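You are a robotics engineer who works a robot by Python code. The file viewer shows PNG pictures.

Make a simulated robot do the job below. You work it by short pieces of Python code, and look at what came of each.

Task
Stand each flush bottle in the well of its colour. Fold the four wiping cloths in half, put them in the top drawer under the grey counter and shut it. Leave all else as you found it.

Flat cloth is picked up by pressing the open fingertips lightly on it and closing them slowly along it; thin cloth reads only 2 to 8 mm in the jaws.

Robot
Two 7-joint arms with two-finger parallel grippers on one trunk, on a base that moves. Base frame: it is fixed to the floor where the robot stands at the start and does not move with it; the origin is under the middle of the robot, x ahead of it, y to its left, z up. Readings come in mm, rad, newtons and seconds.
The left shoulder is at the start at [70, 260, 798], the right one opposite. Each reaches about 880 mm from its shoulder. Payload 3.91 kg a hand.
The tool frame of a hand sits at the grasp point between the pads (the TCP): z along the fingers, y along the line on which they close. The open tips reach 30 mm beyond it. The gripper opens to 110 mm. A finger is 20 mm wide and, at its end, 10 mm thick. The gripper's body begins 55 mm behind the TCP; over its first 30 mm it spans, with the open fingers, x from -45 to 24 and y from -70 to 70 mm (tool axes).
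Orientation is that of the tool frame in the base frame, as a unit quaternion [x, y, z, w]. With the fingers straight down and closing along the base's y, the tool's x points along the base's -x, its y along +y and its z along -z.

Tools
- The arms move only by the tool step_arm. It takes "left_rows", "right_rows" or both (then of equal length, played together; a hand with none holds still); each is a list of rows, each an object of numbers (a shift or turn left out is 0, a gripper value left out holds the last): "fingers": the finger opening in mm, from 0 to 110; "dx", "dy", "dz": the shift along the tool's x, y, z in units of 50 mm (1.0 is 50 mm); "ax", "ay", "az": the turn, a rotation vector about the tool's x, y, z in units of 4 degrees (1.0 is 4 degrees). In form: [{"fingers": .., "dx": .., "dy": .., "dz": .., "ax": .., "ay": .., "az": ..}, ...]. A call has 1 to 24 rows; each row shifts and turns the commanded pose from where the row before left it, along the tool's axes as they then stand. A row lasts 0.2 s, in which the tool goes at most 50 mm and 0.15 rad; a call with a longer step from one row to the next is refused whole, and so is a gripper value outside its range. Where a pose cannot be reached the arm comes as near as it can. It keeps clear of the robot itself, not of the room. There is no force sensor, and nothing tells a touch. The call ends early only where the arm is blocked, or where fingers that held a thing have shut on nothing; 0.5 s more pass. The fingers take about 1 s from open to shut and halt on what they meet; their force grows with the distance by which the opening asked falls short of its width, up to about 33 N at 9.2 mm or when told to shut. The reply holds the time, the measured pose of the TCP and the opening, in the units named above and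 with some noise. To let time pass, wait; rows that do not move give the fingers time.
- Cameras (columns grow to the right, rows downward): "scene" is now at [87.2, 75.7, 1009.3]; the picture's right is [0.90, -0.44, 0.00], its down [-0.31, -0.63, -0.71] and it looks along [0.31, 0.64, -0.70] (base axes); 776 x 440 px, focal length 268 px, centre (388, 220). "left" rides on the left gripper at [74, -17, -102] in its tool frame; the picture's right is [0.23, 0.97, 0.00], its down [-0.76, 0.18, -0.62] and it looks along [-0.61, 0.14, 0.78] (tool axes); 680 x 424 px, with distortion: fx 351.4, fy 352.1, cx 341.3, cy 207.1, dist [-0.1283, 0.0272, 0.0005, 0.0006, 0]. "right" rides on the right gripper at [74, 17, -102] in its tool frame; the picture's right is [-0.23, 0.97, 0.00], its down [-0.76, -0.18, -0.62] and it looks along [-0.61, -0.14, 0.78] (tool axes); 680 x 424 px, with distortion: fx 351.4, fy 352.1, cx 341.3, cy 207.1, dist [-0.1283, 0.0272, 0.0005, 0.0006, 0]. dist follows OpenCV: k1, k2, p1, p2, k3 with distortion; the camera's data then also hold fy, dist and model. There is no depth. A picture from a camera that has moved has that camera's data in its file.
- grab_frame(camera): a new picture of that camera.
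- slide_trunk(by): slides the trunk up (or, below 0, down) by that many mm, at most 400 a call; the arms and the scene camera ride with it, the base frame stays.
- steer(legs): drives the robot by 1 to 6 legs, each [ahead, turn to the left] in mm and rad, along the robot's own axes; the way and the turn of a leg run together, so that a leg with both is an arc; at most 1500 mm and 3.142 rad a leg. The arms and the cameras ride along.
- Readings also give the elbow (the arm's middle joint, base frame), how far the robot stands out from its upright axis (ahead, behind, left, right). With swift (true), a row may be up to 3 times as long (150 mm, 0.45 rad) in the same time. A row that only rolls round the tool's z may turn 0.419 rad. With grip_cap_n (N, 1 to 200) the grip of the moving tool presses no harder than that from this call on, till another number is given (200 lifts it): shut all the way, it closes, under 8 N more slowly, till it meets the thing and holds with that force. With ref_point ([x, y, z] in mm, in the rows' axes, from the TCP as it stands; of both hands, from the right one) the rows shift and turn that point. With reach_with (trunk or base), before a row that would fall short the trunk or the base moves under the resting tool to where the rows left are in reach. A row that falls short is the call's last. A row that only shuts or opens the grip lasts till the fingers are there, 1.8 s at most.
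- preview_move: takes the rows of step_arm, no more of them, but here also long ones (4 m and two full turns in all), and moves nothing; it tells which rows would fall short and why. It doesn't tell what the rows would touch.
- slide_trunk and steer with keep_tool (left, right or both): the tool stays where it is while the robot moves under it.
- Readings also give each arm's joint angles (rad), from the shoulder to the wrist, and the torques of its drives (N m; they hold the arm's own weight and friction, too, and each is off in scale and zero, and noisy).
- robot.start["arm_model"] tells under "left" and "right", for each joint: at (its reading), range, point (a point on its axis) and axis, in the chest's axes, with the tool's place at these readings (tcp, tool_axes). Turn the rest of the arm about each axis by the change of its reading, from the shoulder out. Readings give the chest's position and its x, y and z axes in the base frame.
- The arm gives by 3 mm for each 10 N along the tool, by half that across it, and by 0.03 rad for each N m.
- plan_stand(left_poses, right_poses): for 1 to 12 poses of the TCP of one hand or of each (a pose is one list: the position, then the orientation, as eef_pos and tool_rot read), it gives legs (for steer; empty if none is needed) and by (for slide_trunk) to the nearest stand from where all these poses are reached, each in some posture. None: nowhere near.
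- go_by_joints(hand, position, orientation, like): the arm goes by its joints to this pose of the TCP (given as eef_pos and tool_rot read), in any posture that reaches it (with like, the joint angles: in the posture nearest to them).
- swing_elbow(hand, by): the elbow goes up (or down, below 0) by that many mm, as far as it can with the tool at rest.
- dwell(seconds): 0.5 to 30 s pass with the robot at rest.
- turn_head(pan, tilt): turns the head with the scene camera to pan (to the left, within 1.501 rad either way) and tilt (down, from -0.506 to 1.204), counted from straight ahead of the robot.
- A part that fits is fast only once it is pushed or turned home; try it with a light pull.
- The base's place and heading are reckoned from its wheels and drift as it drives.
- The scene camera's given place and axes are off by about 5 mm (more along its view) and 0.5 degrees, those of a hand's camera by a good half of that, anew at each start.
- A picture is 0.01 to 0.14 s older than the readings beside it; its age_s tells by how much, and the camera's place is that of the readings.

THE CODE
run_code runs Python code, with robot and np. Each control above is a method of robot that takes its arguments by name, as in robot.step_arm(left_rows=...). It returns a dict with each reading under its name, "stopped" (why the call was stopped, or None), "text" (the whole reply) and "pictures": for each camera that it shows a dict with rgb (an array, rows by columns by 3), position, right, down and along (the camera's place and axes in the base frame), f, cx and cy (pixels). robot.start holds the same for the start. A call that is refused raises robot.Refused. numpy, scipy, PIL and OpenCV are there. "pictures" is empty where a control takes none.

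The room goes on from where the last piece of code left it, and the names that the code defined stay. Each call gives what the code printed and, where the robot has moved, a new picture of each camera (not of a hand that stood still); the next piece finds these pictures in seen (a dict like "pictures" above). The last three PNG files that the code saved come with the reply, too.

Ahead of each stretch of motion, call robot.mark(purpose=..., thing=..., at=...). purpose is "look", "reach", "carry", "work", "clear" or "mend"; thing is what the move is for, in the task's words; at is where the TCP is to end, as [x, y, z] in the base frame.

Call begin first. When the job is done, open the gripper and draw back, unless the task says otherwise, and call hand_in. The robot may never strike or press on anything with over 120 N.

Request:
begin()

```text
The code runs in /workdir/runs/start0.
time_s: 0.0
left_eef_pos: [293.4, 420.4, 742.9]
left_tool_rot: [0.0, 1.0, 0.0, 0.0]
left_grip_width: 109.9
left_joint angles: [0.045, 2.18, 0.377, 2.449, -1.283, 0.681, 2.658]
left_joint torques: [5.76, 12.91, 4.49, -5.19, -0.13, 0.08, 0.07]
left_elbow: [89.0, 564.0, 1025.0]
right_eef_pos: [453.5, 55.8, 634.0]
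right_tool_rot: [0.0, 1.0, 0.001, 0.0]
right_grip_width: 109.9
right_joint angles: [2.311, -0.257, -2.243, 1.7, -0.609, 0.606, -2.702]
right_joint torques: [17.09, 6.81, 4.88, -3.96, -0.1, 0.11, 0.06]
right_elbow: [349.0, -141.0, 1026.0]
trunk travel left (down, up): [-308.0, 632.0]
robot x, y, heading: [0.8, 1.2, 0.002]
stands out: [510.0, 280.0, 640.0, 330.0]
chest position: [0.1, 0.2, 797.8]
chest axes: [[1.0, 0.0, -0.0001], [0.0, 1.0, -0.0003], [0.0001, 0.0003, 1.0]]
head pan, tilt: [1.114, 0.78]
at 0 s; pictures: scene, right, left
```

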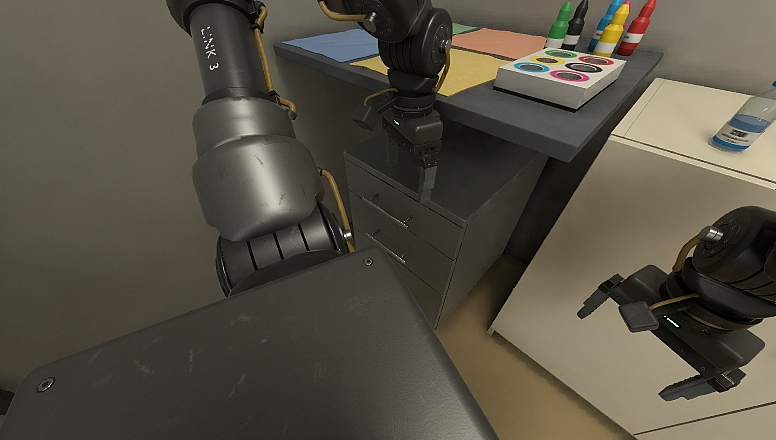

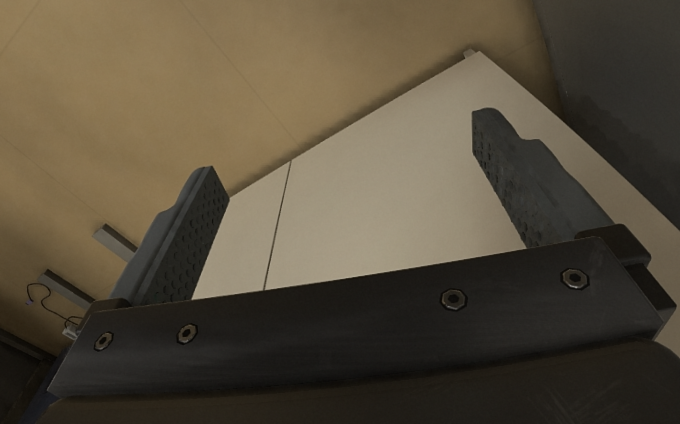

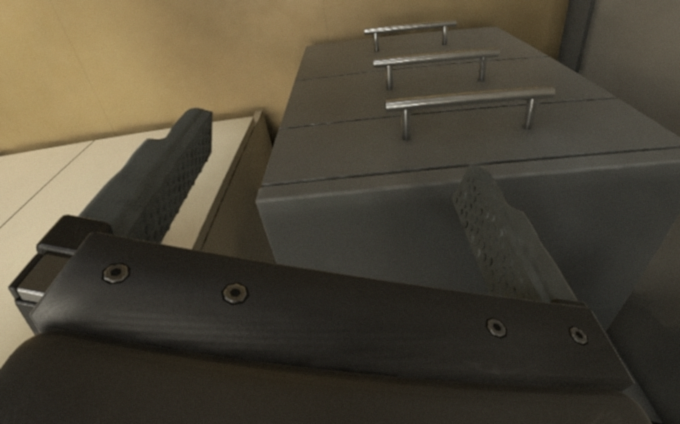

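```python
import json
s=robot.start
for k,v in s.items():
    if k not in('pictures','text'): print(k, v)
for k,p in s['pictures'].items():
    print(k,{a:b for a,b in p.items() if a!='rgb'})
from PIL import Image
im=Image.fromarray(s['pictures']['scene']['rgb'])
im.crop((250,0,776,220)).resize((1578,660),Image.LANCZOS).save('a.png')
print([m for m in dir(robot) if not m.startswith('_')])
```

```text
stopped None
time_s 0.0
left_eef_pos [293.4, 420.4, 742.9]
left_tool_rot [0.0, 1.0, 0.0, 0.0]
left_grip_width 109.9
left_joint angles [0.045, 2.18, 0.377, 2.449, -1.283, 0.681, 2.658]
left_joint torques [5.76, 12.91, 4.49, -5.19, -0.13, 0.08, 0.07]
left_elbow [89.0, 564.0, 1025.0]
right_eef_pos [453.5, 55.8, 634.0]
right_tool_rot [0.0, 1.0, 0.001, 0.0]
right_grip_width 109.9
right_joint angles [2.311, -0.257, -2.243, 1.7, -0.609, 0.606, -2.702]
right_joint torques [17.09, 6.81, 4.88, -3.96, -0.1, 0.11, 0.06]
right_elbow [349.0, -141.0, 1026.0]
trunk travel left (down, up) [-308.0, 632.0]
robot x, y, heading [0.8, 1.2, 0.002]
stands out [510.0, 280.0, 640.0, 330.0]
chest position [0.1, 0.2, 797.8]
chest axes [[1.0, 0.0, -0.0001], [0.0, 1.0, -0.0003], [0.0001, 0.0003, 1.0]]
head pan, tilt [1.114, 0.78]
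arm_model {'left': {'at': [0.04555, 2.18061, 0.37699, 2.44887, -1.28299, 0.68138, 2.65814], 'range': [[-1.15192, 2.96706], [-0.40143, 2.56563], [-2.56563, 2.56563], [0.03491, 2.51327], [-1.46608, 1.46608], [-2.00713, 2.00713], [-3.00197, 3.00197]], 'point': [[69.9, 187.6, 0.1], [69.9, 259.9, 0.1], [66.9, 353.0, 65.1], [88.4, 563.6, 227.4], [250.0, 397.1, 195.7], [293.2, 419.9, 135.5], [293.2, 419.9, 80.5]], 'axis': [[0.0, -1.0, -0.0003], [0.999, 0.0, 0.0457], [0.0261, -0.8196, -0.5723], [0.4025, 0.5327, -0.7445], [-0.6874, -0.3612, -0.6301], [-0.4655, 0.8851, 0.0004], [0.0, -0.0005, 1.0]], 'slides': [False, False, False, False, False, False, False], 'tcp': [293.2, 420.0, -54.5], 'tool_axes': [[-1.0, -0.0007, 0.0], [-0.0007, 1.0, 0.0005], [0.0, 0.0005, -1.0]]}, 'right': {'at': [2.31116, -0.25639, -2.24362, 1.70047, -0.60895, 0.60633, -2.70194], 'range': [[-1.15192, 2.96706], [-0.40143, 2.56563], [-2.56563, 2.56563], [0.03491, 2.51327], [-1.46608, 1.46608], [-2.00713, 2.00713], [-3.00197, 3.00197]], 'point': [[69.9, -188.0, 0.0], [69.9, -260.4, 0.0], [151.0, -231.6, 74.1], [348.6, -141.0, 228.6], [413.3, 36.3, 90.1], [453.3, 55.2, 26.4], [453.3, 55.3, -28.6]], 'axis': [[0.0, -1.0, -0.0003], [0.6747, 0.0002, -0.7381], [0.714, 0.2534, 0.6527], [-0.6443, 0.6027, 0.4708], [0.7434, 0.3491, 0.5705], [-0.4258, 0.9048, 0.0012], [0.0002, 0.0014, -1.0]], 'slides': [False, False, False, False, False, False, False], 'tcp': [453.3, 55.5, -163.6], 'tool_axes': [[-1.0, -0.0003, -0.0002], [-0.0003, 1.0, 0.0014], [0.0002, 0.0014, -1.0]]}}
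scene {'position': array([  87.2,   75.7, 1009.3]), 'right': array([ 0.8974, -0.4412,  0.    ]), 'down': array([-0.3104, -0.6313, -0.7107]), 'along': array([ 0.3136,  0.6378, -0.7035]), 'f': 268.4, 'cx': 388.0, 'cy': 220.0, 'age_s': 0.025}
right {'position': array([379.4,  73.7, 736.4]), 'right': array([2.264e-01, 9.740e-01, 2.000e-04]), 'down': array([ 0.763 , -0.1775,  0.6215]), 'along': array([ 0.6054, -0.1406, -0.7834]), 'f': 351.4, 'cx': 341.3, 'cy': 207.1, 'fy': 352.1, 'dist': array([-0.1283,  0.0272,  0.0005,  0.0006,  0.    ]), 'model': 'radial', 'age_s': 0.03}
left {'position': array([220.2, 403.1, 844.9]), 'right': array([-0.2285,  0.9735, -0.    ]), 'down': array([0.7627, 0.1791, 0.6213]), 'along': array([ 0.6049,  0.142 , -0.7835]), 'f': 351.4, 'cx': 341.3, 'cy': 207.1, 'fy': 352.1, 'dist': array([-0.1283,  0.0272,  0.0005,  0.0006,  0.    ]), 'model': 'radial', 'age_s': 0.039}
['Refused', 'start']
at 0 s; pictures: a.png
```

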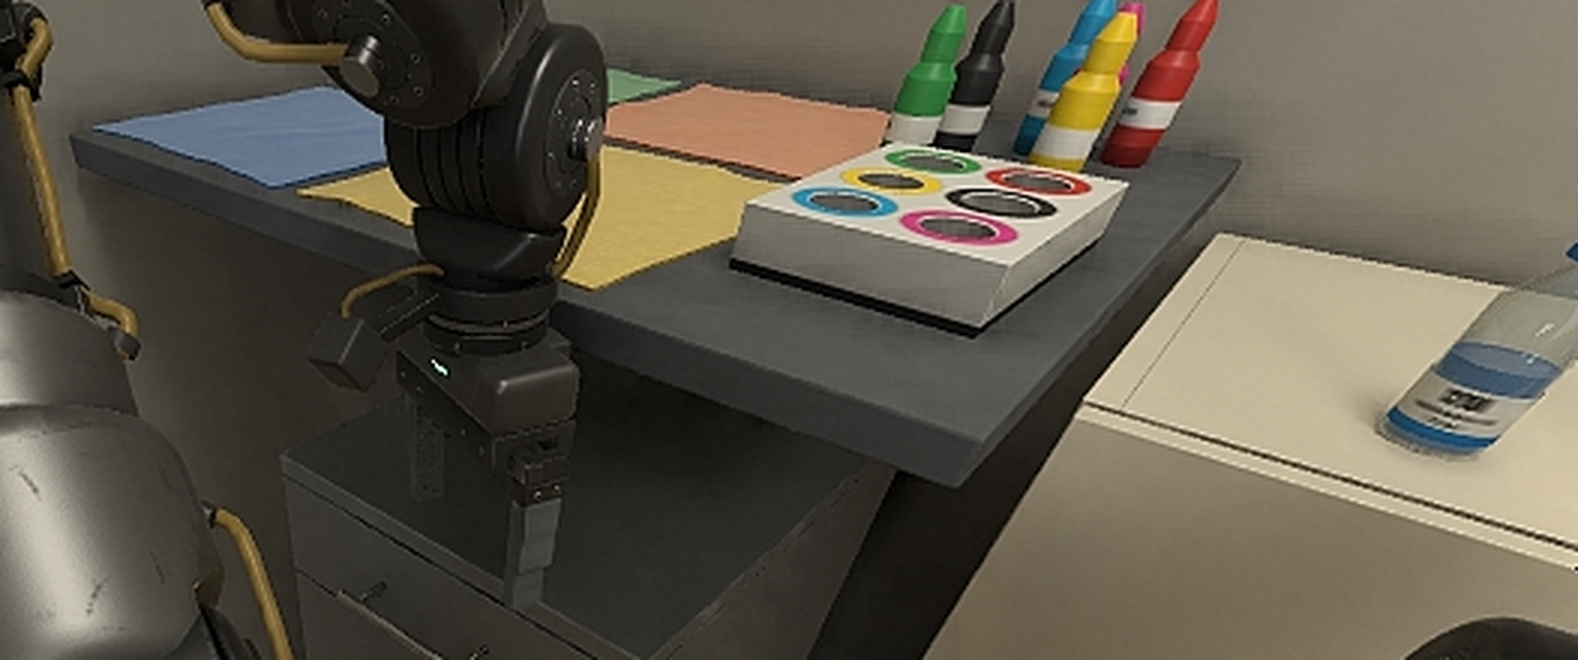

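```python
import cv2
from scipy.spatial.transform import Rotation as Rot
np.set_printoptions(precision=1,suppress=True,linewidth=150)
def Kof(p): return np.array([[p['f'],0,p['cx']],[0,p.get('fy',p['f']),p['cy']],[0,0,1.]])
def Rof(p): return np.array([p['right'],p['down'],p['along']],float)
def ray(p,u,v):
    if 'dist' in p:
        q=cv2.undistortPointsIter(np.array([[[u,v]]],float),Kof(p),np.array(p['dist'],float),None,None,(cv2.TERM_CRITERIA_COUNT|cv2.TERM_CRITERIA_EPS,100,1e-9))[0,0]
    else: q=[(u-p['cx'])/p['f'],(v-p['cy'])/p['f']]
    d=Rof(p).T@np.array([q[0],q[1],1.]); return np.array(p['position'],float),d/np.linalg.norm(d)
def onz(p,u,v,z):
    o,d=ray(p,u,v); return o+d*(z-o[2])/d[2]
def proj(p,P):
    P=np.atleast_2d(np.array(P,float)); c=(P-p['position'])@Rof(p).T
    uv,_=cv2.projectPoints(c,np.zeros(3),np.zeros(3),Kof(p),np.array(p.get('dist',np.zeros(5)),float))
    return uv[:,0].squeeze()
def tri(obs):
    A=np.zeros((3,3));b=np.zeros(3);rs=[]
    for p,u,v in obs:
        o,d=ray(p,u,v);M=np.eye(3)-np.outer(d,d);A+=M;b+=M@o;rs.append((o,M))
    X=np.linalg.solve(A,b); return X,[round(float(np.linalg.norm(M@(X-o))),1) for o,M in rs]
def crop(p,box,k,name,gain=1.0,grid=True):
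    from PIL import ImageDraw
    a=p['rgb'] if isinstance(p,dict) else p
    a=(255*np.clip((a/255.)**(1/gain),0,1)).astype(np.uint8)
    im=Image.fromarray(a).crop(box); im=im.resize((int(im.width*k),int(im.height*k)),Image.BICUBIC)
    if grid:
        d=ImageDraw.Draw(im); st=10 if k>=6 else (20 if k>=3 else 50)
        for x in range((box[0]//st+1)*st,box[2],st):
            X=(x-box[0]+.5)*k; d.line([X,0,X,8],fill=(255,255,0)); d.text((X+2,8),str(x),fill=(255,255,0))
        for y in range((box[1]//st+1)*st,box[3],st):
            Y=(y-box[1]+.5)*k; d.line([0,Y,8,Y],fill=(255,255,0)); d.text((10,Y-5),str(y),fill=(255,255,0))
    im.save(name)
S0=s['pictures']['scene'];L0=s['pictures']['left'];R0=s['pictures']['right']
crop(S0,(320,120,560,350),4,'a.png',1.6)
crop(L0,(230,0,680,240),3,'b.png',1.4)
```

```text
at 0 s; pictures: a.png, b.png
```

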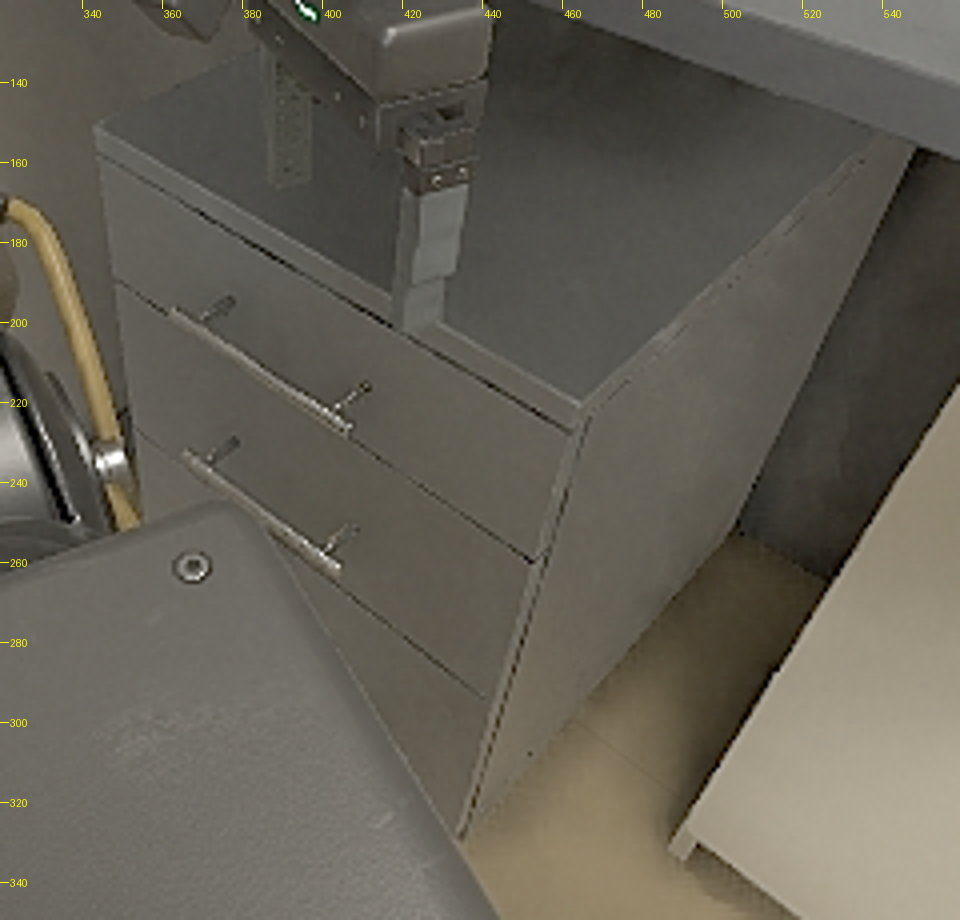

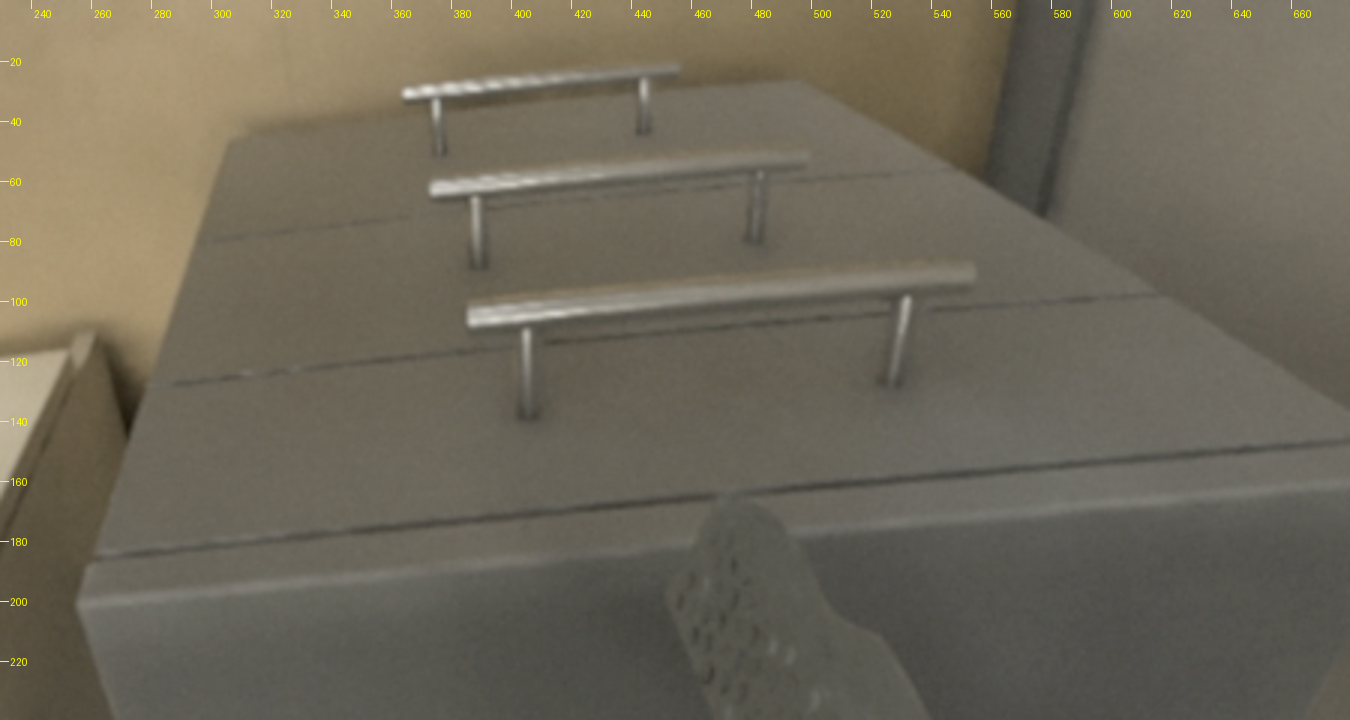

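```python
print('corner',tri([(S0,464.5,220.5),(L0,255.5,200)]))
print('h1 R',tri([(S0,407,226.5),(L0,386,105)]))
print('h1 L',tri([(S0,362,197),(L0,554,90)]))
print('h2 R',tri([(S0,404,261.5),(L0,373,62.5)]))
print('h2 L',tri([(S0,365.5,232.5),(L0,499,53)]))
print('post R',tri([(S0,411,216),(L0,405.5,138)]))
print('post L',tri([(S0,377,194.5),(L0,526.5,127)]))
c=tri([(S0,464.5,220.5),(L0,255.5,200)])[0]
print('left corner',onz(S0,343,151,c[2]))
print('floor',onz(S0,435,329,0),onz(S0,504,252,0),onz(S0,489,333,0))
for z in (800,850,900):
    print(z,[onz(S0,*q,z) for q in [(577,147),(274,44),(663,53),(612,135),(657,78)]])
```

```text
corner (array([417.6, 372.1, 600.7]), [0.5, 0.5])
h1 R (array([337. , 474.7, 522.9]), [0.3, 0.3])
h1 L (array([278.9, 628.3, 525.3]), [1.1, 1.1])
h2 R (array([335.7, 473.1, 379.9]), [1.6, 1.6])
h2 L (array([282.7, 633.6, 371.6]), [1.9, 1.9])
post R (array([366.6, 505.4, 520.8]), [0.7, 0.7])
post L (array([322.3, 622.8, 523. ]), [0.9, 0.9])
left corner [277.8 761.4 600.7]
floor [437.9 385.1   0. ] [938.  551.8  -0. ] [611.2 283.    0. ]
800 [array([509.7, 280.3, 800. ]), array([ 207.1, 1167.9,  800. ]), array([1229.6,  539.1,  800. ]), array([595. , 281.1, 800. ]), array([967.4, 414.2, 800. ])]
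850 [array([408.8, 231.4, 850. ]), array([178.4, 907. , 850. ]), array([956.7, 428.4, 850. ]), array([473.7, 232. , 850. ]), array([757.1, 333.3, 850. ])]
900 [array([307.8, 182.6, 900. ]), array([149.8, 646.1, 900. ]), array([683.8, 317.7, 900. ]), array([352.4, 183. , 900. ]), array([546.8, 252.5, 900. ])]
at 0 s; pictures: none, as the robot has not moved
```

```python
robot.mark(purpose="reach",thing="flush bottles",at=[293,420,1093])
r=robot.slide_trunk(by=350)
print(r['text'])
r=robot.turn_head(pan=0.75,tilt=0.66)
print(r['text'])
S1=robot.grab_frame(camera='scene')['pictures']['scene']
print({a:b for a,b in S1.items() if a!='rgb'})
```

```text
time_s: 4.8
left_eef_pos: [293.2, 420.6, 1092.4]
left_tool_rot: [0.0, 1.0, 0.0, 0.0]
left_grip_width: 109.9
left_joint angles: [0.047, 2.18, 0.375, 2.449, -1.283, 0.682, 2.656]
left_joint torques: [6.1, 13.42, 4.64, -5.42, -0.22, 0.15, 0.04]
left_elbow: [88.0, 564.0, 1374.0]
right_eef_pos: [453.0, 55.8, 983.5]
right_tool_rot: [0.0, 1.0, 0.0, 0.0]
right_grip_width: 109.9
right_joint angles: [2.311, -0.255, -2.241, 1.702, -0.613, 0.606, -2.702]
right_joint torques: [17.64, 7.4, 5.13, -4.19, -0.12, 0.19, 0.03]
right_elbow: [349.0, -141.0, 1375.9]
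trunk travel left (down, up): [-658.0, 282.0]
robot x, y, heading: [0.8, 1.2, 0.002]
stands out: [500.0, 280.0, 640.0, 330.0]
chest position: [0.0, 0.2, 1147.2]
chest axes: [[1.0, 0.0, 0.0], [0.0, 1.0, -0.0002], [0.0, 0.0002, 1.0]]
head pan, tilt: [1.114, 0.78]
time_s: 6.0
left_eef_pos: [293.4, 420.6, 1092.8]
left_tool_rot: [0.0, 1.0, 0.0, 0.0]
left_grip_width: 109.9
left_joint angles: [0.047, 2.182, 0.375, 2.449, -1.283, 0.682, 2.656]
left_joint torques: [5.81, 13.25, 4.54, -5.18, -0.14, 0.08, 0.06]
left_elbow: [88.0, 564.0, 1375.0]
right_eef_pos: [453.2, 55.9, 983.9]
right_tool_rot: [0.0, 1.0, 0.0, 0.0]
right_grip_width: 109.9
right_joint angles: [2.311, -0.255, -2.241, 1.702, -0.613, 0.607, -2.704]
right_joint torques: [17.43, 7.02, 5.03, -3.98, -0.05, 0.13, 0.06]
right_elbow: [349.0, -141.0, 1375.9]
trunk travel left (down, up): [-658.0, 282.0]
robot x, y, heading: [0.8, 1.2, 0.002]
stands out: [500.0, 280.0, 640.0, 330.0]
chest position: [0.2, 0.3, 1147.2]
chest axes: [[1.0, 0.0, -0.0001], [0.0, 1.0, -0.0003], [0.0001, 0.0003, 1.0]]
head pan, tilt: [0.752, 0.658]
{'position': array([ 115.4,   61.3, 1369.2]), 'right': array([ 0.7, -0.7,  0. ]), 'down': array([-0.4, -0.4, -0.8]), 'along': array([ 0.6,  0.5, -0.6]), 'f': 268.4, 'cx': 388.0, 'cy': 220.0, 'age_s': 0.041}
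at 6 s; pictures: scene, right, left
```

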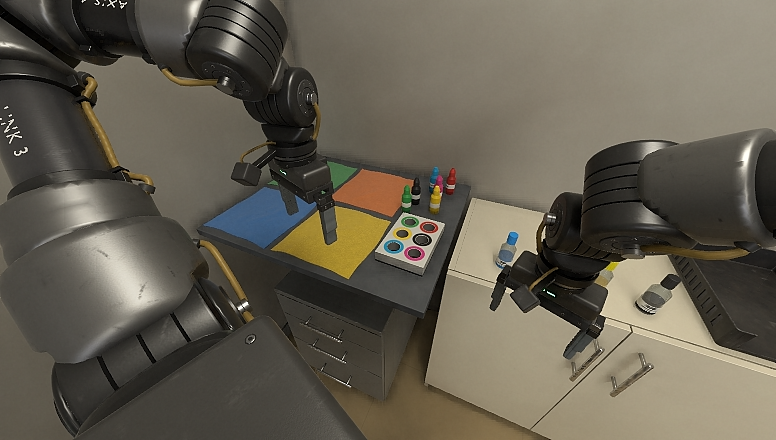

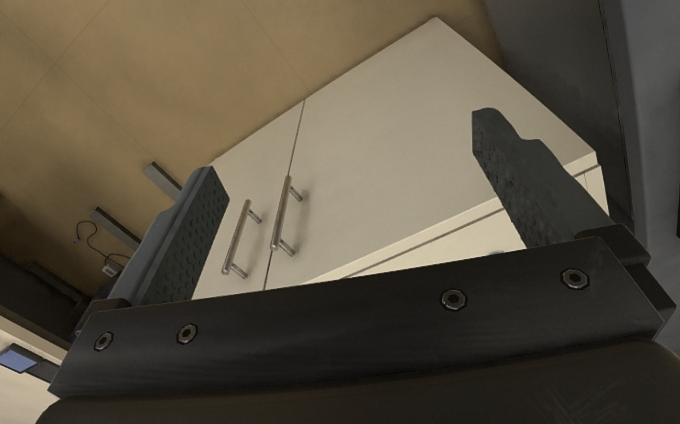

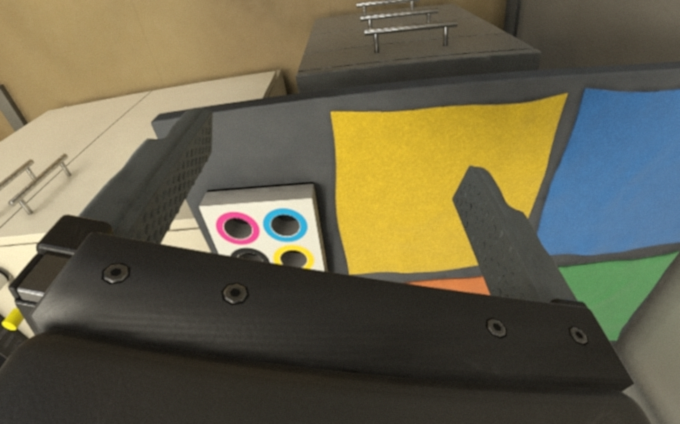

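```python
np.set_printoptions(precision=3,suppress=True,linewidth=150)
L1=seen['left'];R1=seen['right']
crop(S1,(180,140,490,330),5,'a.png',1.2)
crop(S0,(470,0,680,170),7,'b.png',1.2)
crop(S1,(360,155,480,285),9,'c.png',1.2)
```

```text
at 6 s; pictures: a.png, b.png, c.png
```

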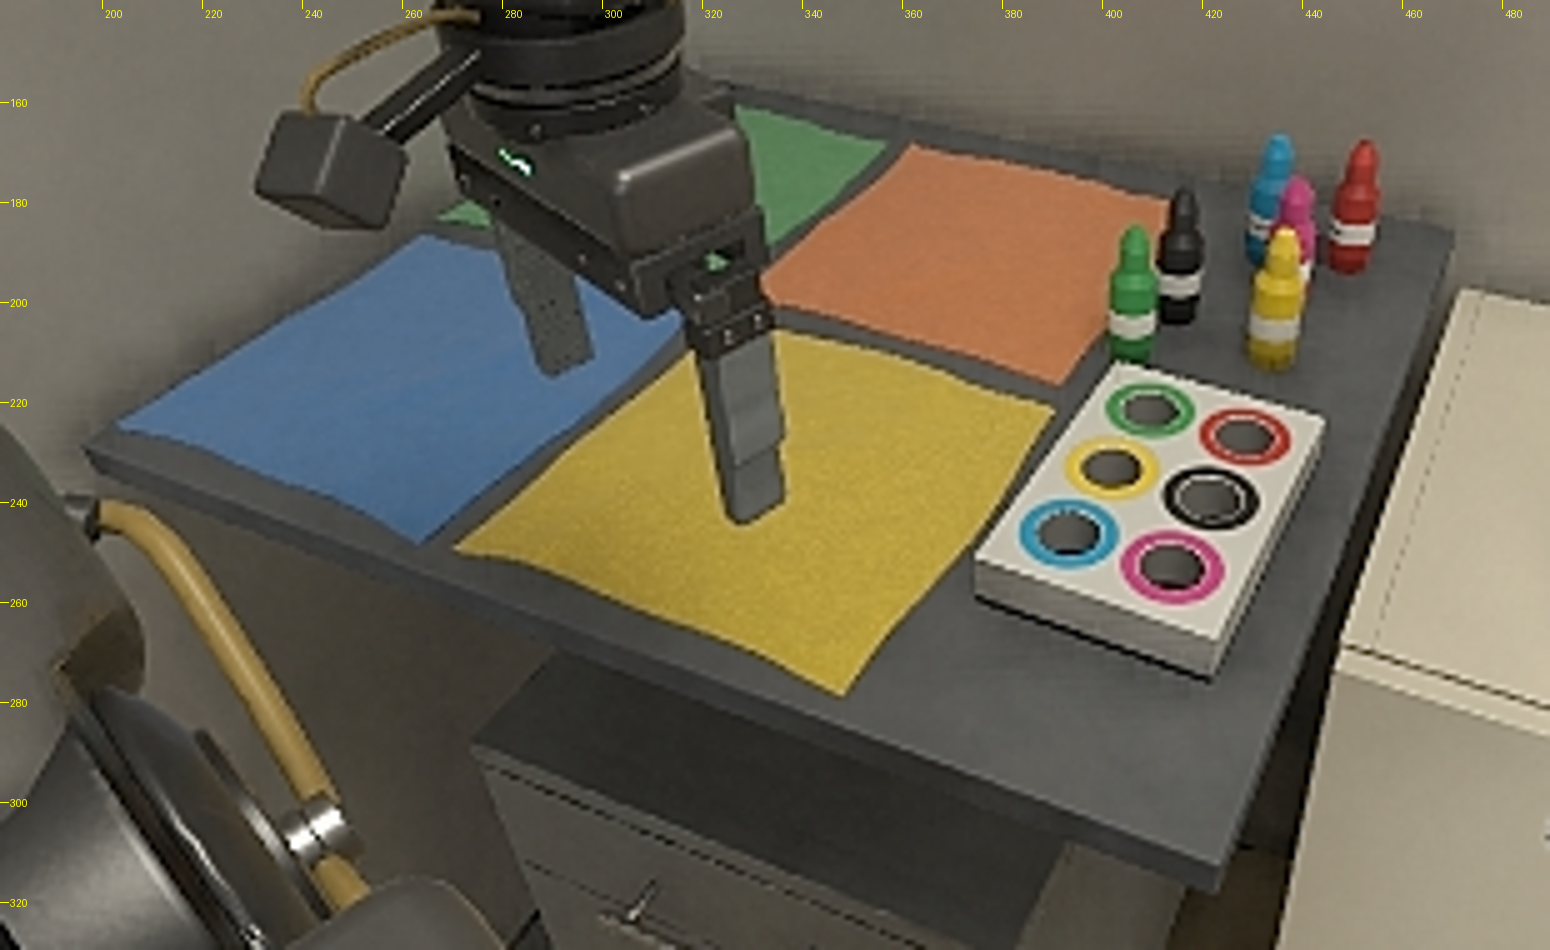

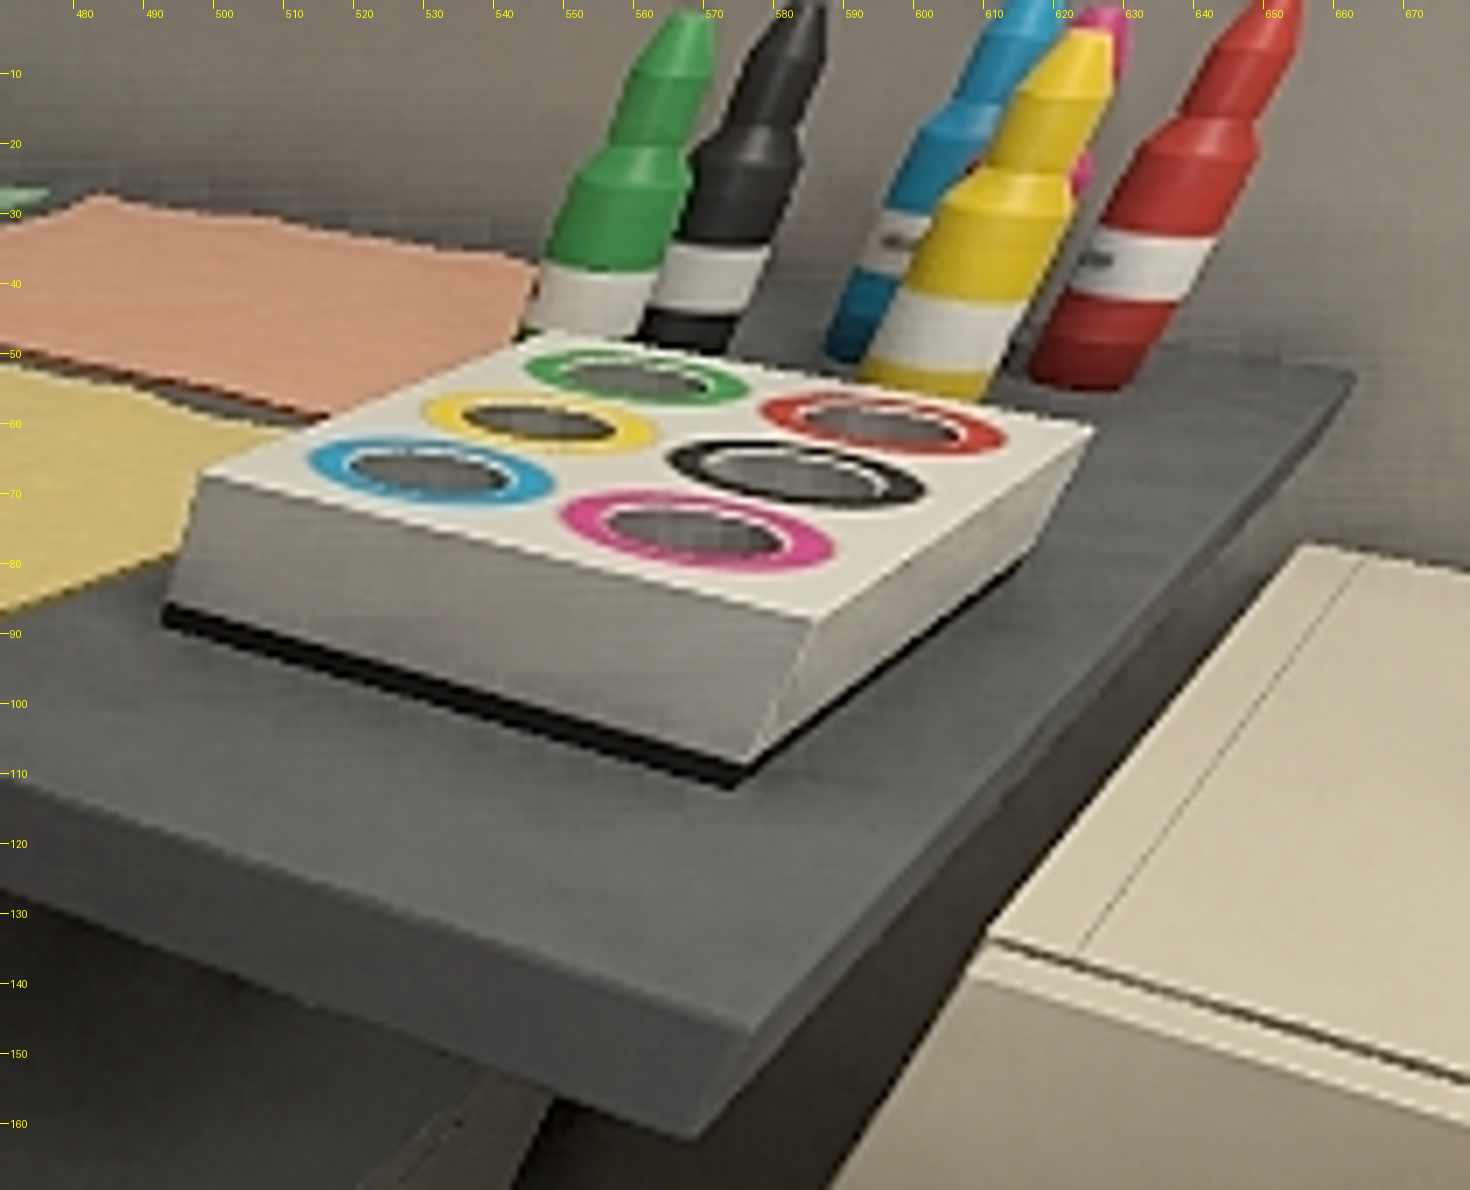

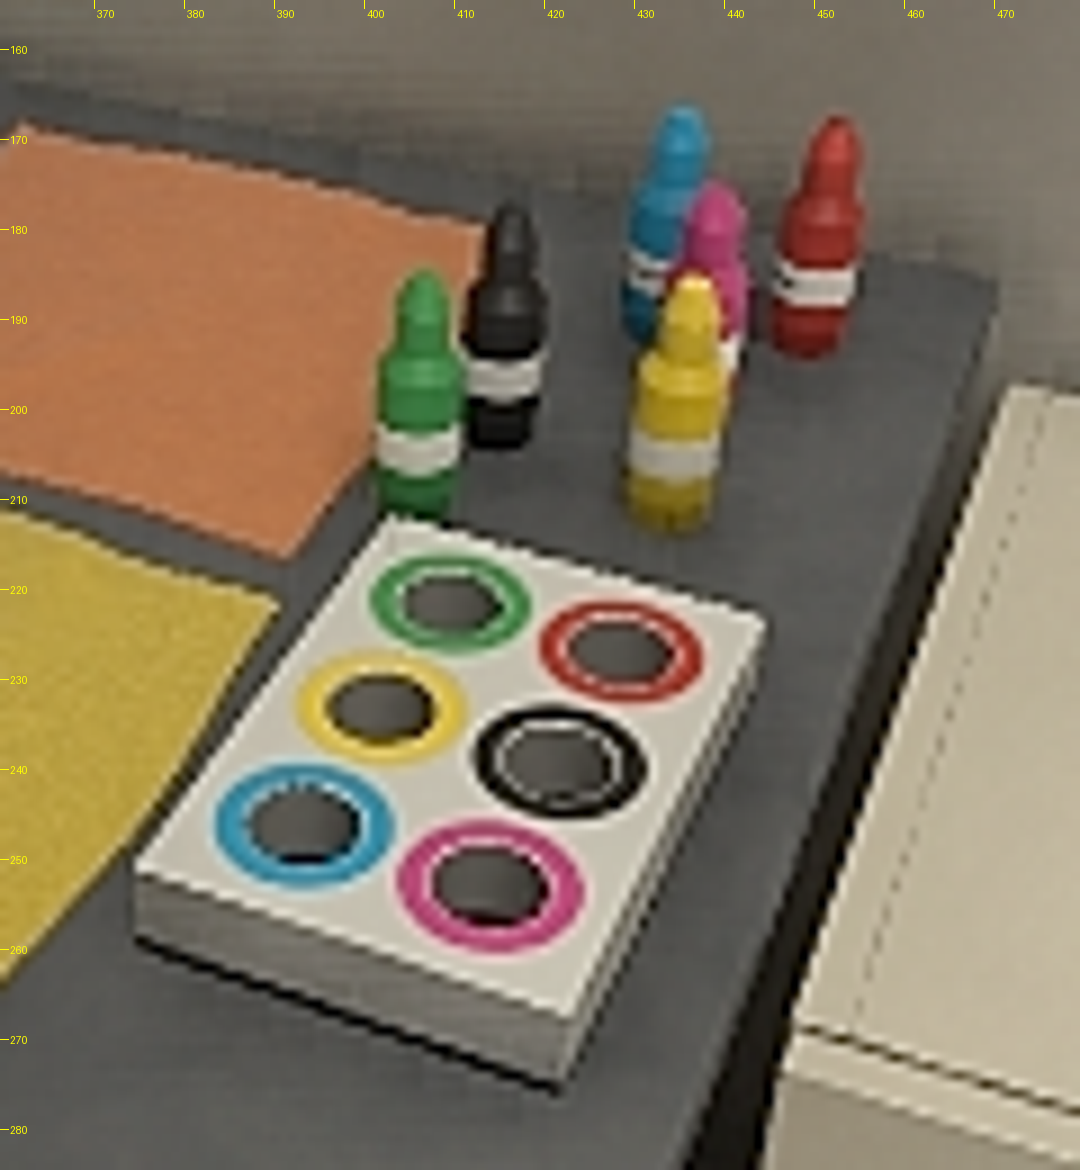

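```python
np.set_printoptions(precision=1,suppress=True,linewidth=150)
th=0.345
def nt(P): 
    P=np.array(P,float); return np.array([P[0]*np.cos(th)+P[1]*np.sin(th),-P[0]*np.sin(th)+P[1]*np.cos(th),P[2]])
pts={'cFR':[(S0,577,146.7),(S1,423,312)],'cBR':[(S0,663.3,53),(S1,470.3,186)],'cFL':[(S0,273.5,44),(S1,196,229)],
'rFR':[(S0,586,88),(S1,423,267.3),(L1,200,193)],'rFL':[(S0,498.3,67.2),(S1,374.3,251),(L1,314,184)],'rBR':[(S0,625.8,60.7),(S1,444.7,223.5)],
'rFRb':[(S0,574.5,112.3),(S1,421.5,276)],
'wM':[(S0,569,75.4),(S1,414,252.8),(L1,238,228)],'wC':[(S0,531,66.8),(S1,393.3,246.2),(L1,285.5,225)],'wY':[(S0,546.6,60),(S1,402,233.2)],'wK':[(S0,583.5,67),(S1,421.8,239)],'wG':[(S0,560.6,53.5),(S1,409.6,221.5)],'wR':[(S0,595.6,60),(S1,428.6,226.8)],
'tG':[(S0,568,1.5),(S1,406.8,185.3)],'tY':[(S0,625,4),(S1,436.6,185.8)],'tM':[(S0,627.5,1),(S1,439.3,175.5)],
'yFR':[(S0,447.5,95.5),(S1,348.3,278.7),(L1,331,111)],'yFL':[(S0,349.5,64),(S1,270,249),(L1,568,93)],'bFR':[(S0,341,62),(S1,264,248),(L1,585,89)],'oBL':[(S0,484,27.5),(S1,362,168.2)],
'wFL':[(S0,610.7,133),(S1,447.5,268.3)]}
for k,o in pts.items():
    X,e=tri(o); print(k,X,nt(X),e)
```

```text
cFR [421.2 239.1 844. ] [477.2  82.6 844. ] [1.3, 1.3]
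cBR [977.  436.9 846.4] [1067.2   80.7  846.4] [0.7, 0.7]
cFL [177.1 915.2 848.6] [476.2 801.4 848.6] [1.1, 1.1]
rFR [487.9 298.5 882.6] [560.1 116.  882.6] [1.7, 6.5, 7.6]
rFL [447.9 423.  882.2] [564.6 246.6 882.2] [3.5, 6.3, 8.7]
rBR [677.3 359.4 880.7] [758.9 109.1 880.7] [0.0, 0.0]
rFRb [498.3 303.1 847.2] [571.5 116.7 847.2] [0.9, 0.9]
wM [519.9 346.8 882.6] [606.6 150.6 882.6] [1.0, 1.1, 1.2]
wC [501.9 402.2 882.6] [608.4 208.8 882.6] [0.8, 0.9, 1.0]
wY [559.  421.6 881. ] [668.7 207.7 881. ] [0.4, 0.4]
wK [576.9 365.8 881.6] [666.6 149.2 881.6] [0.6, 0.6]
wG [614.1 439.2 881.5] [726.4 205.6 881.5] [0.6, 0.6]
wR [632.3 383.8 881.4] [724.8 147.3 881.4] [0.5, 0.5]
tG [682.9 512.  945.6] [815.9 250.9 945.6] [0.1, 0.1]
tY [743.6 442.3 945.6] [849.3 164.8 945.6] [0.4, 0.4]
tM [806.4 475.4 944.3] [919.7 174.6 944.3] [0.4, 0.4]
yFR [364.3 426.6 852.3] [487.1 278.3 852.3] [0.6, 0.9, 0.6]
yFL [285.3 663.2 851. ] [492.8 527.6 851. ] [2.9, 2.6, 2.5]
bFR [274.8 678.7 852. ] [488.1 545.8 852. ] [1.0, 2.1, 1.7]
oBL [790.5 841.3 850.3] [1028.5  524.4  850.3] [0.2, 0.2]
wFL [607.6 290.2 796.8] [670.   67.6 796.8] [0.6, 0.6]
at 6 s; pictures: none, as the robot has not moved
```

```python
def ntb(n,t,z): return np.array([n*np.cos(th)-t*np.sin(th),n*np.sin(th)+t*np.cos(th),z])
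def ortho(p,z,n0=440,n1=1100,t0=40,t1=860,k=1.5,name=None,step=50,gain=1.0):
    from PIL import ImageDraw
    H=int((n1-n0)*k);W=int((t1-t0)*k)
    tt,nn=np.meshgrid(t1-(np.arange(W)+.5)/k,n1-(np.arange(H)+.5)/k)
    P=ntb(nn.ravel(),tt.ravel(),np.full(H*W,float(z))).T
    c=(P-p['position'])@Rof(p).T
    x=c[:,0]/c[:,2];y=c[:,1]/c[:,2];r2=x*x+y*y
    if 'dist' in p:
        k1,k2,p1,p2,k3=p['dist'];f=1+k1*r2+k2*r2*r2
        x,y=x*f+2*p1*x*y+p2*(r2+2*x*x),y*f+p1*(r2+2*y*y)+2*p2*x*y
    u=x*p['f']+p['cx'];v=y*p.get('fy',p['f'])+p['cy'];u[c[:,2]<=0]=-100
    a=cv2.remap(p['rgb'],u.reshape(H,W).astype(np.float32),v.reshape(H,W).astype(np.float32),cv2.INTER_CUBIC)
    if name:
        b=(255*(a/255.)**(1/gain)).astype(np.uint8)
        im=Image.fromarray(b);d=ImageDraw.Draw(im,'RGBA')
        for t in range((int(t0)//step+1)*step,int(t1),step):
            X=(t1-t)*k;d.line([X,0,X,H],fill=(255,255,255,50));d.text((X+2,2),str(t),fill=(255,255,0))
        for n in range((int(n0)//step+1)*step,int(n1),step):
            Y=(n1-n)*k;d.line([0,Y,W,Y],fill=(255,255,255,50));d.text((2,Y+2),str(n),fill=(255,255,0))
        im.save(name)
    return a
ortho(S1,849,name='a.png');ortho(L1,849,name='b.png')
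for q in [(559,58),(567,2),(577,70),(594,2)]: print(nt(onz(L0,*q,0)))
for q in [(505,30),(508,2)]: print(nt(onz(L1,*q,0)))
print(nt(onz(S0,0,388,0)))
for P in [(417.6,372.1,600.7),(277.8,761.4,600.7),(337,474.7,523),(278.9,628.3,525),(366.6,505.4,520.8),(322.3,622.8,523)]: print(nt(P))
```

```text
[611.2 805.7   0. ]
[484.3 798.    0. ]
[643.9 860.6   0. ]
[486.8 863.3   0. ]
[618.6 807.    0. ]
[533.4 806.4   0. ]
[-605.  1120.1    0. ]
[518.8 208.9 600.7]
[518.9 622.6 600.7]
[477.7 332.8 523. ]
[475. 497. 525.]
[515.9 351.6 520.8]
[513.9 477.1 523. ]
at 6 s; pictures: a.png, b.png
```

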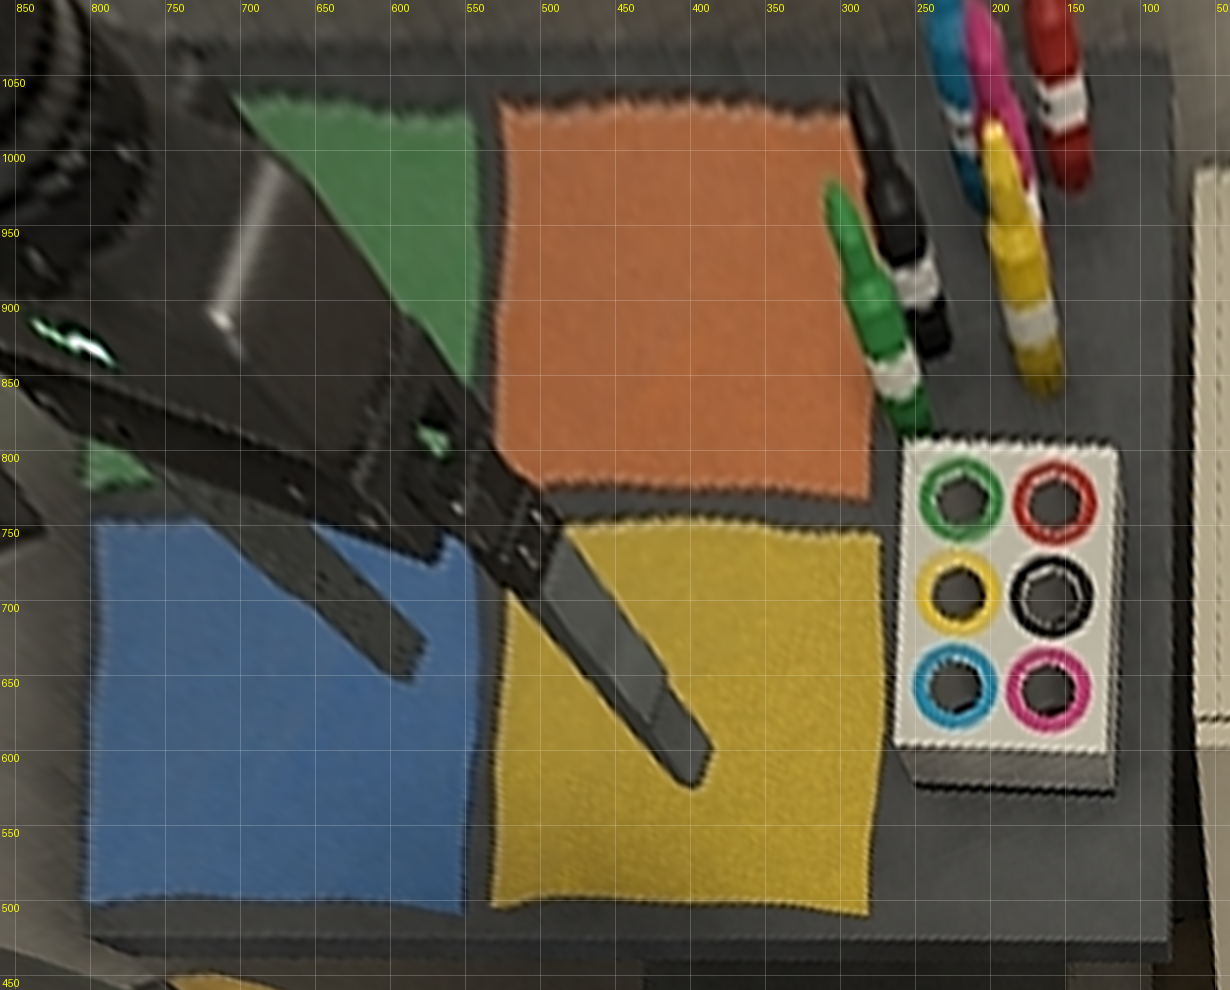

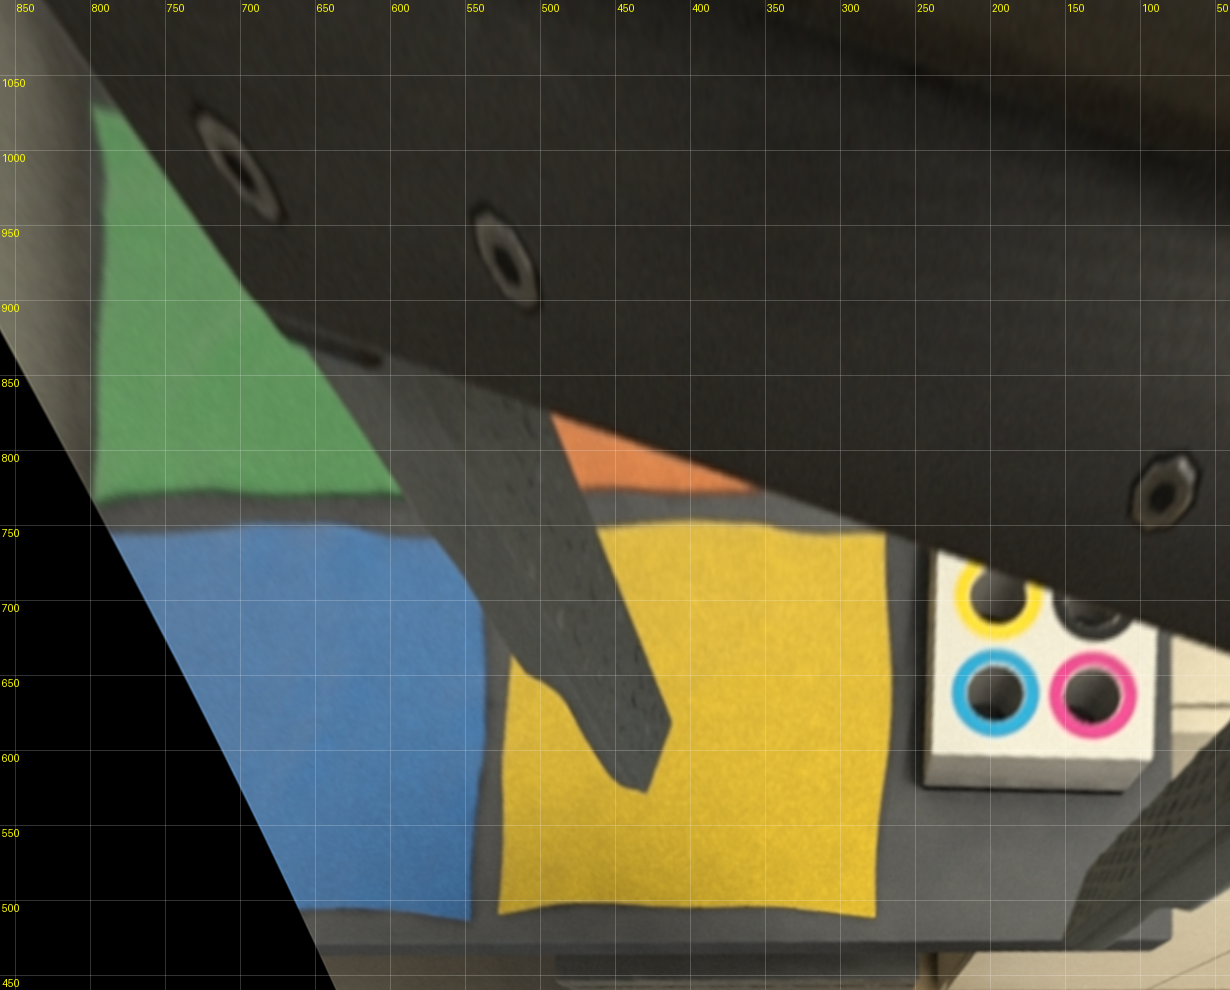

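```python
AM=robot.start['arm_model']
def fk(h,q,full=False):
    m=AM[h];R=np.eye(3);p=np.zeros(3);pts=[];axs=[]
    for i in range(7):
        a=np.array(m['axis'][i]);a=a/np.linalg.norm(a);c=np.array(m['point'][i])
        pts.append(R@c+p);axs.append(R@a)
        Ri=Rot.from_rotvec(a*(q[i]-m['at'][i])).as_matrix()
        p=R@(c-Ri@c)+p;R=R@Ri
    T=R@np.array(m['tcp'])+p;Rt=R@np.array(m['tool_axes']).T
    return (T,Rt,np.array(pts),np.array(axs)) if full else (T,Rt)
for h in('left','right'):
    print(fk(h,r[h+'_joint angles'])[0]+r['chest position'],r[h+'_eef_pos'])
    print(np.round(fk(h,np.array([0,0,0,0,0,0,0.]),True)[2]))
pv=robot.preview_move(left_rows=[{'dx':-2,'dy':-2}])
print(pv)
crop(S0,(0,250,300,440),4,'a.png',1.8)
crop(S1,(150,0,400,440),2.5,'b.png',1.6)
```

```text
[ 293.1  420.6 1092.9] [293.4, 420.6, 1092.8]
[[  70.  188.    0.]
 [  70.  260.    0.]
 [  70.  260. -113.]
 [ 101.  260. -378.]
 [  70.  260. -611.]
 [  70.  260. -688.]
 [  70.  260. -743.]]
[452.9  55.3 983.9] [453.2, 55.9, 983.9]
[[  70. -188.    0.]
 [  70. -260.   -0.]
 [  70. -260. -114.]
 [ 101. -260. -378.]
 [  70. -260. -611.]
 [  70. -260. -688.]
 [  70. -260. -743.]]
{'stopped': None, 'text': 'every row is in reach', 'every row is in reach': '', 'pictures': {}}
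at 6 s; pictures: scene, a.png, b.png
```

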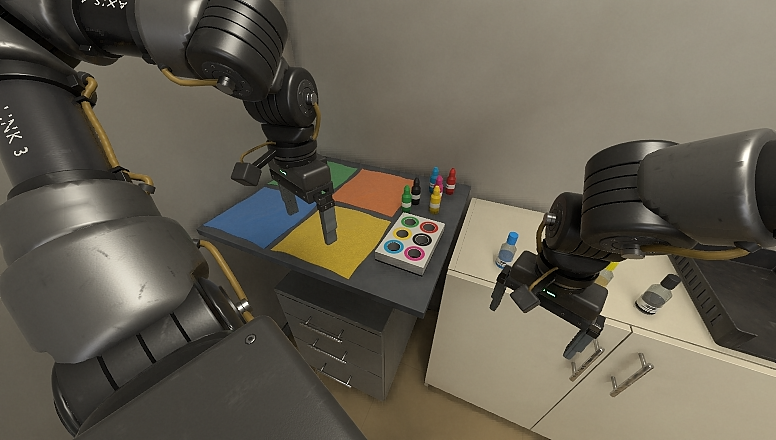

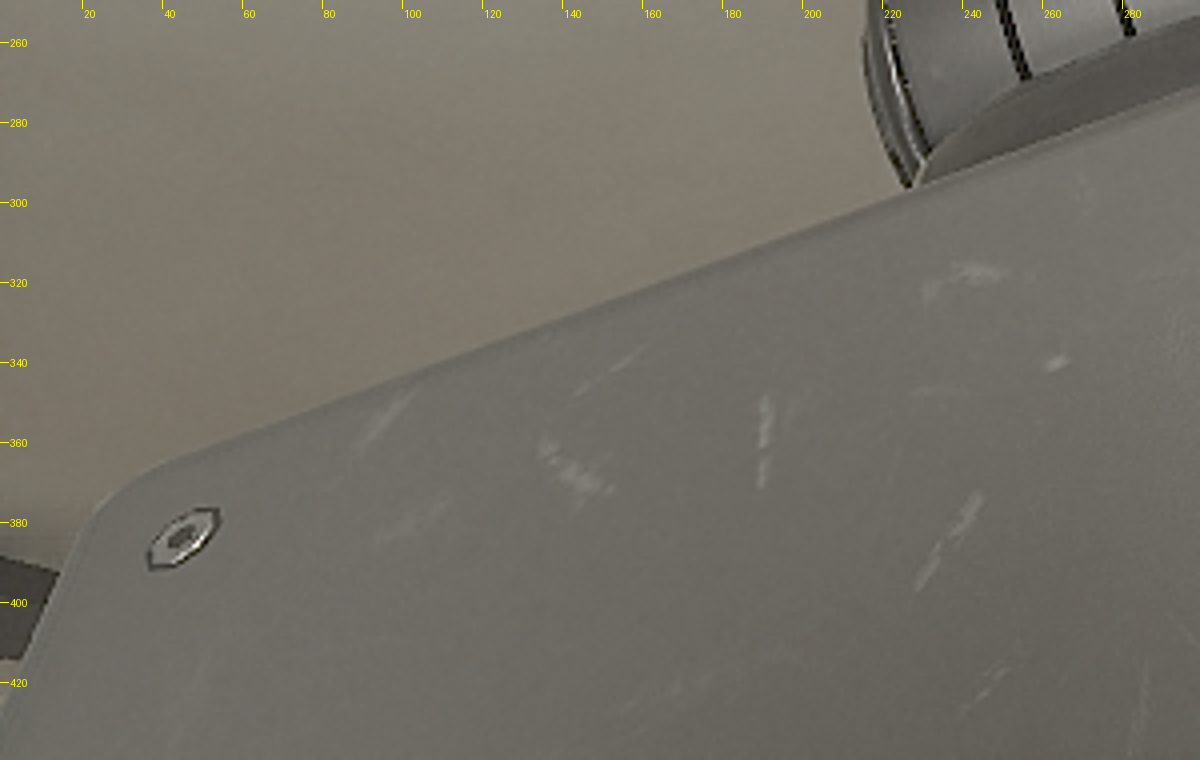

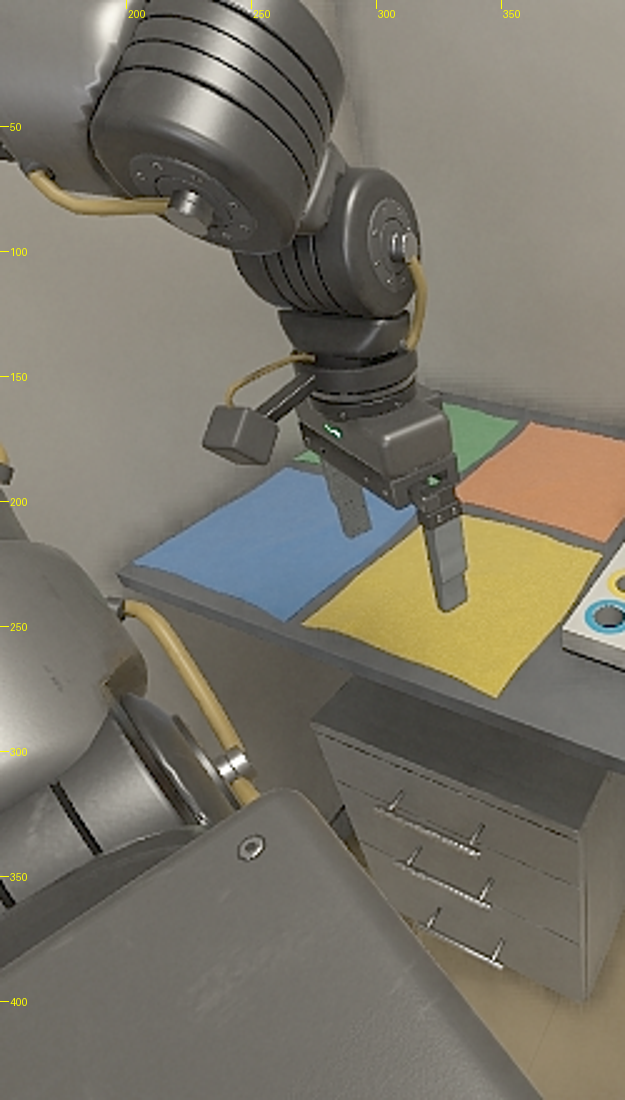

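```python
robot.mark(purpose="look",thing="floor in front of the drawer unit",at=r['right_eef_pos'])
r=robot.turn_head(pan=0.45,tilt=1.2)
S2=robot.grab_frame(camera='scene')['pictures']['scene']
print({a:np.round(b,3).tolist() for a,b in S2.items() if a!='rgb'})
crop(S2,(0,0,776,440),2,'a.png',1.6)
```

```text
{'position': [101.7, 25.3, 1328.6], 'right': [0.436, -0.9, 0.0], 'down': [-0.839, -0.406, -0.362], 'along': [0.326, 0.158, -0.932], 'f': 268.4, 'cx': 388.0, 'cy': 220.0, 'age_s': 0.041}
at 7 s; pictures: scene, a.png
```

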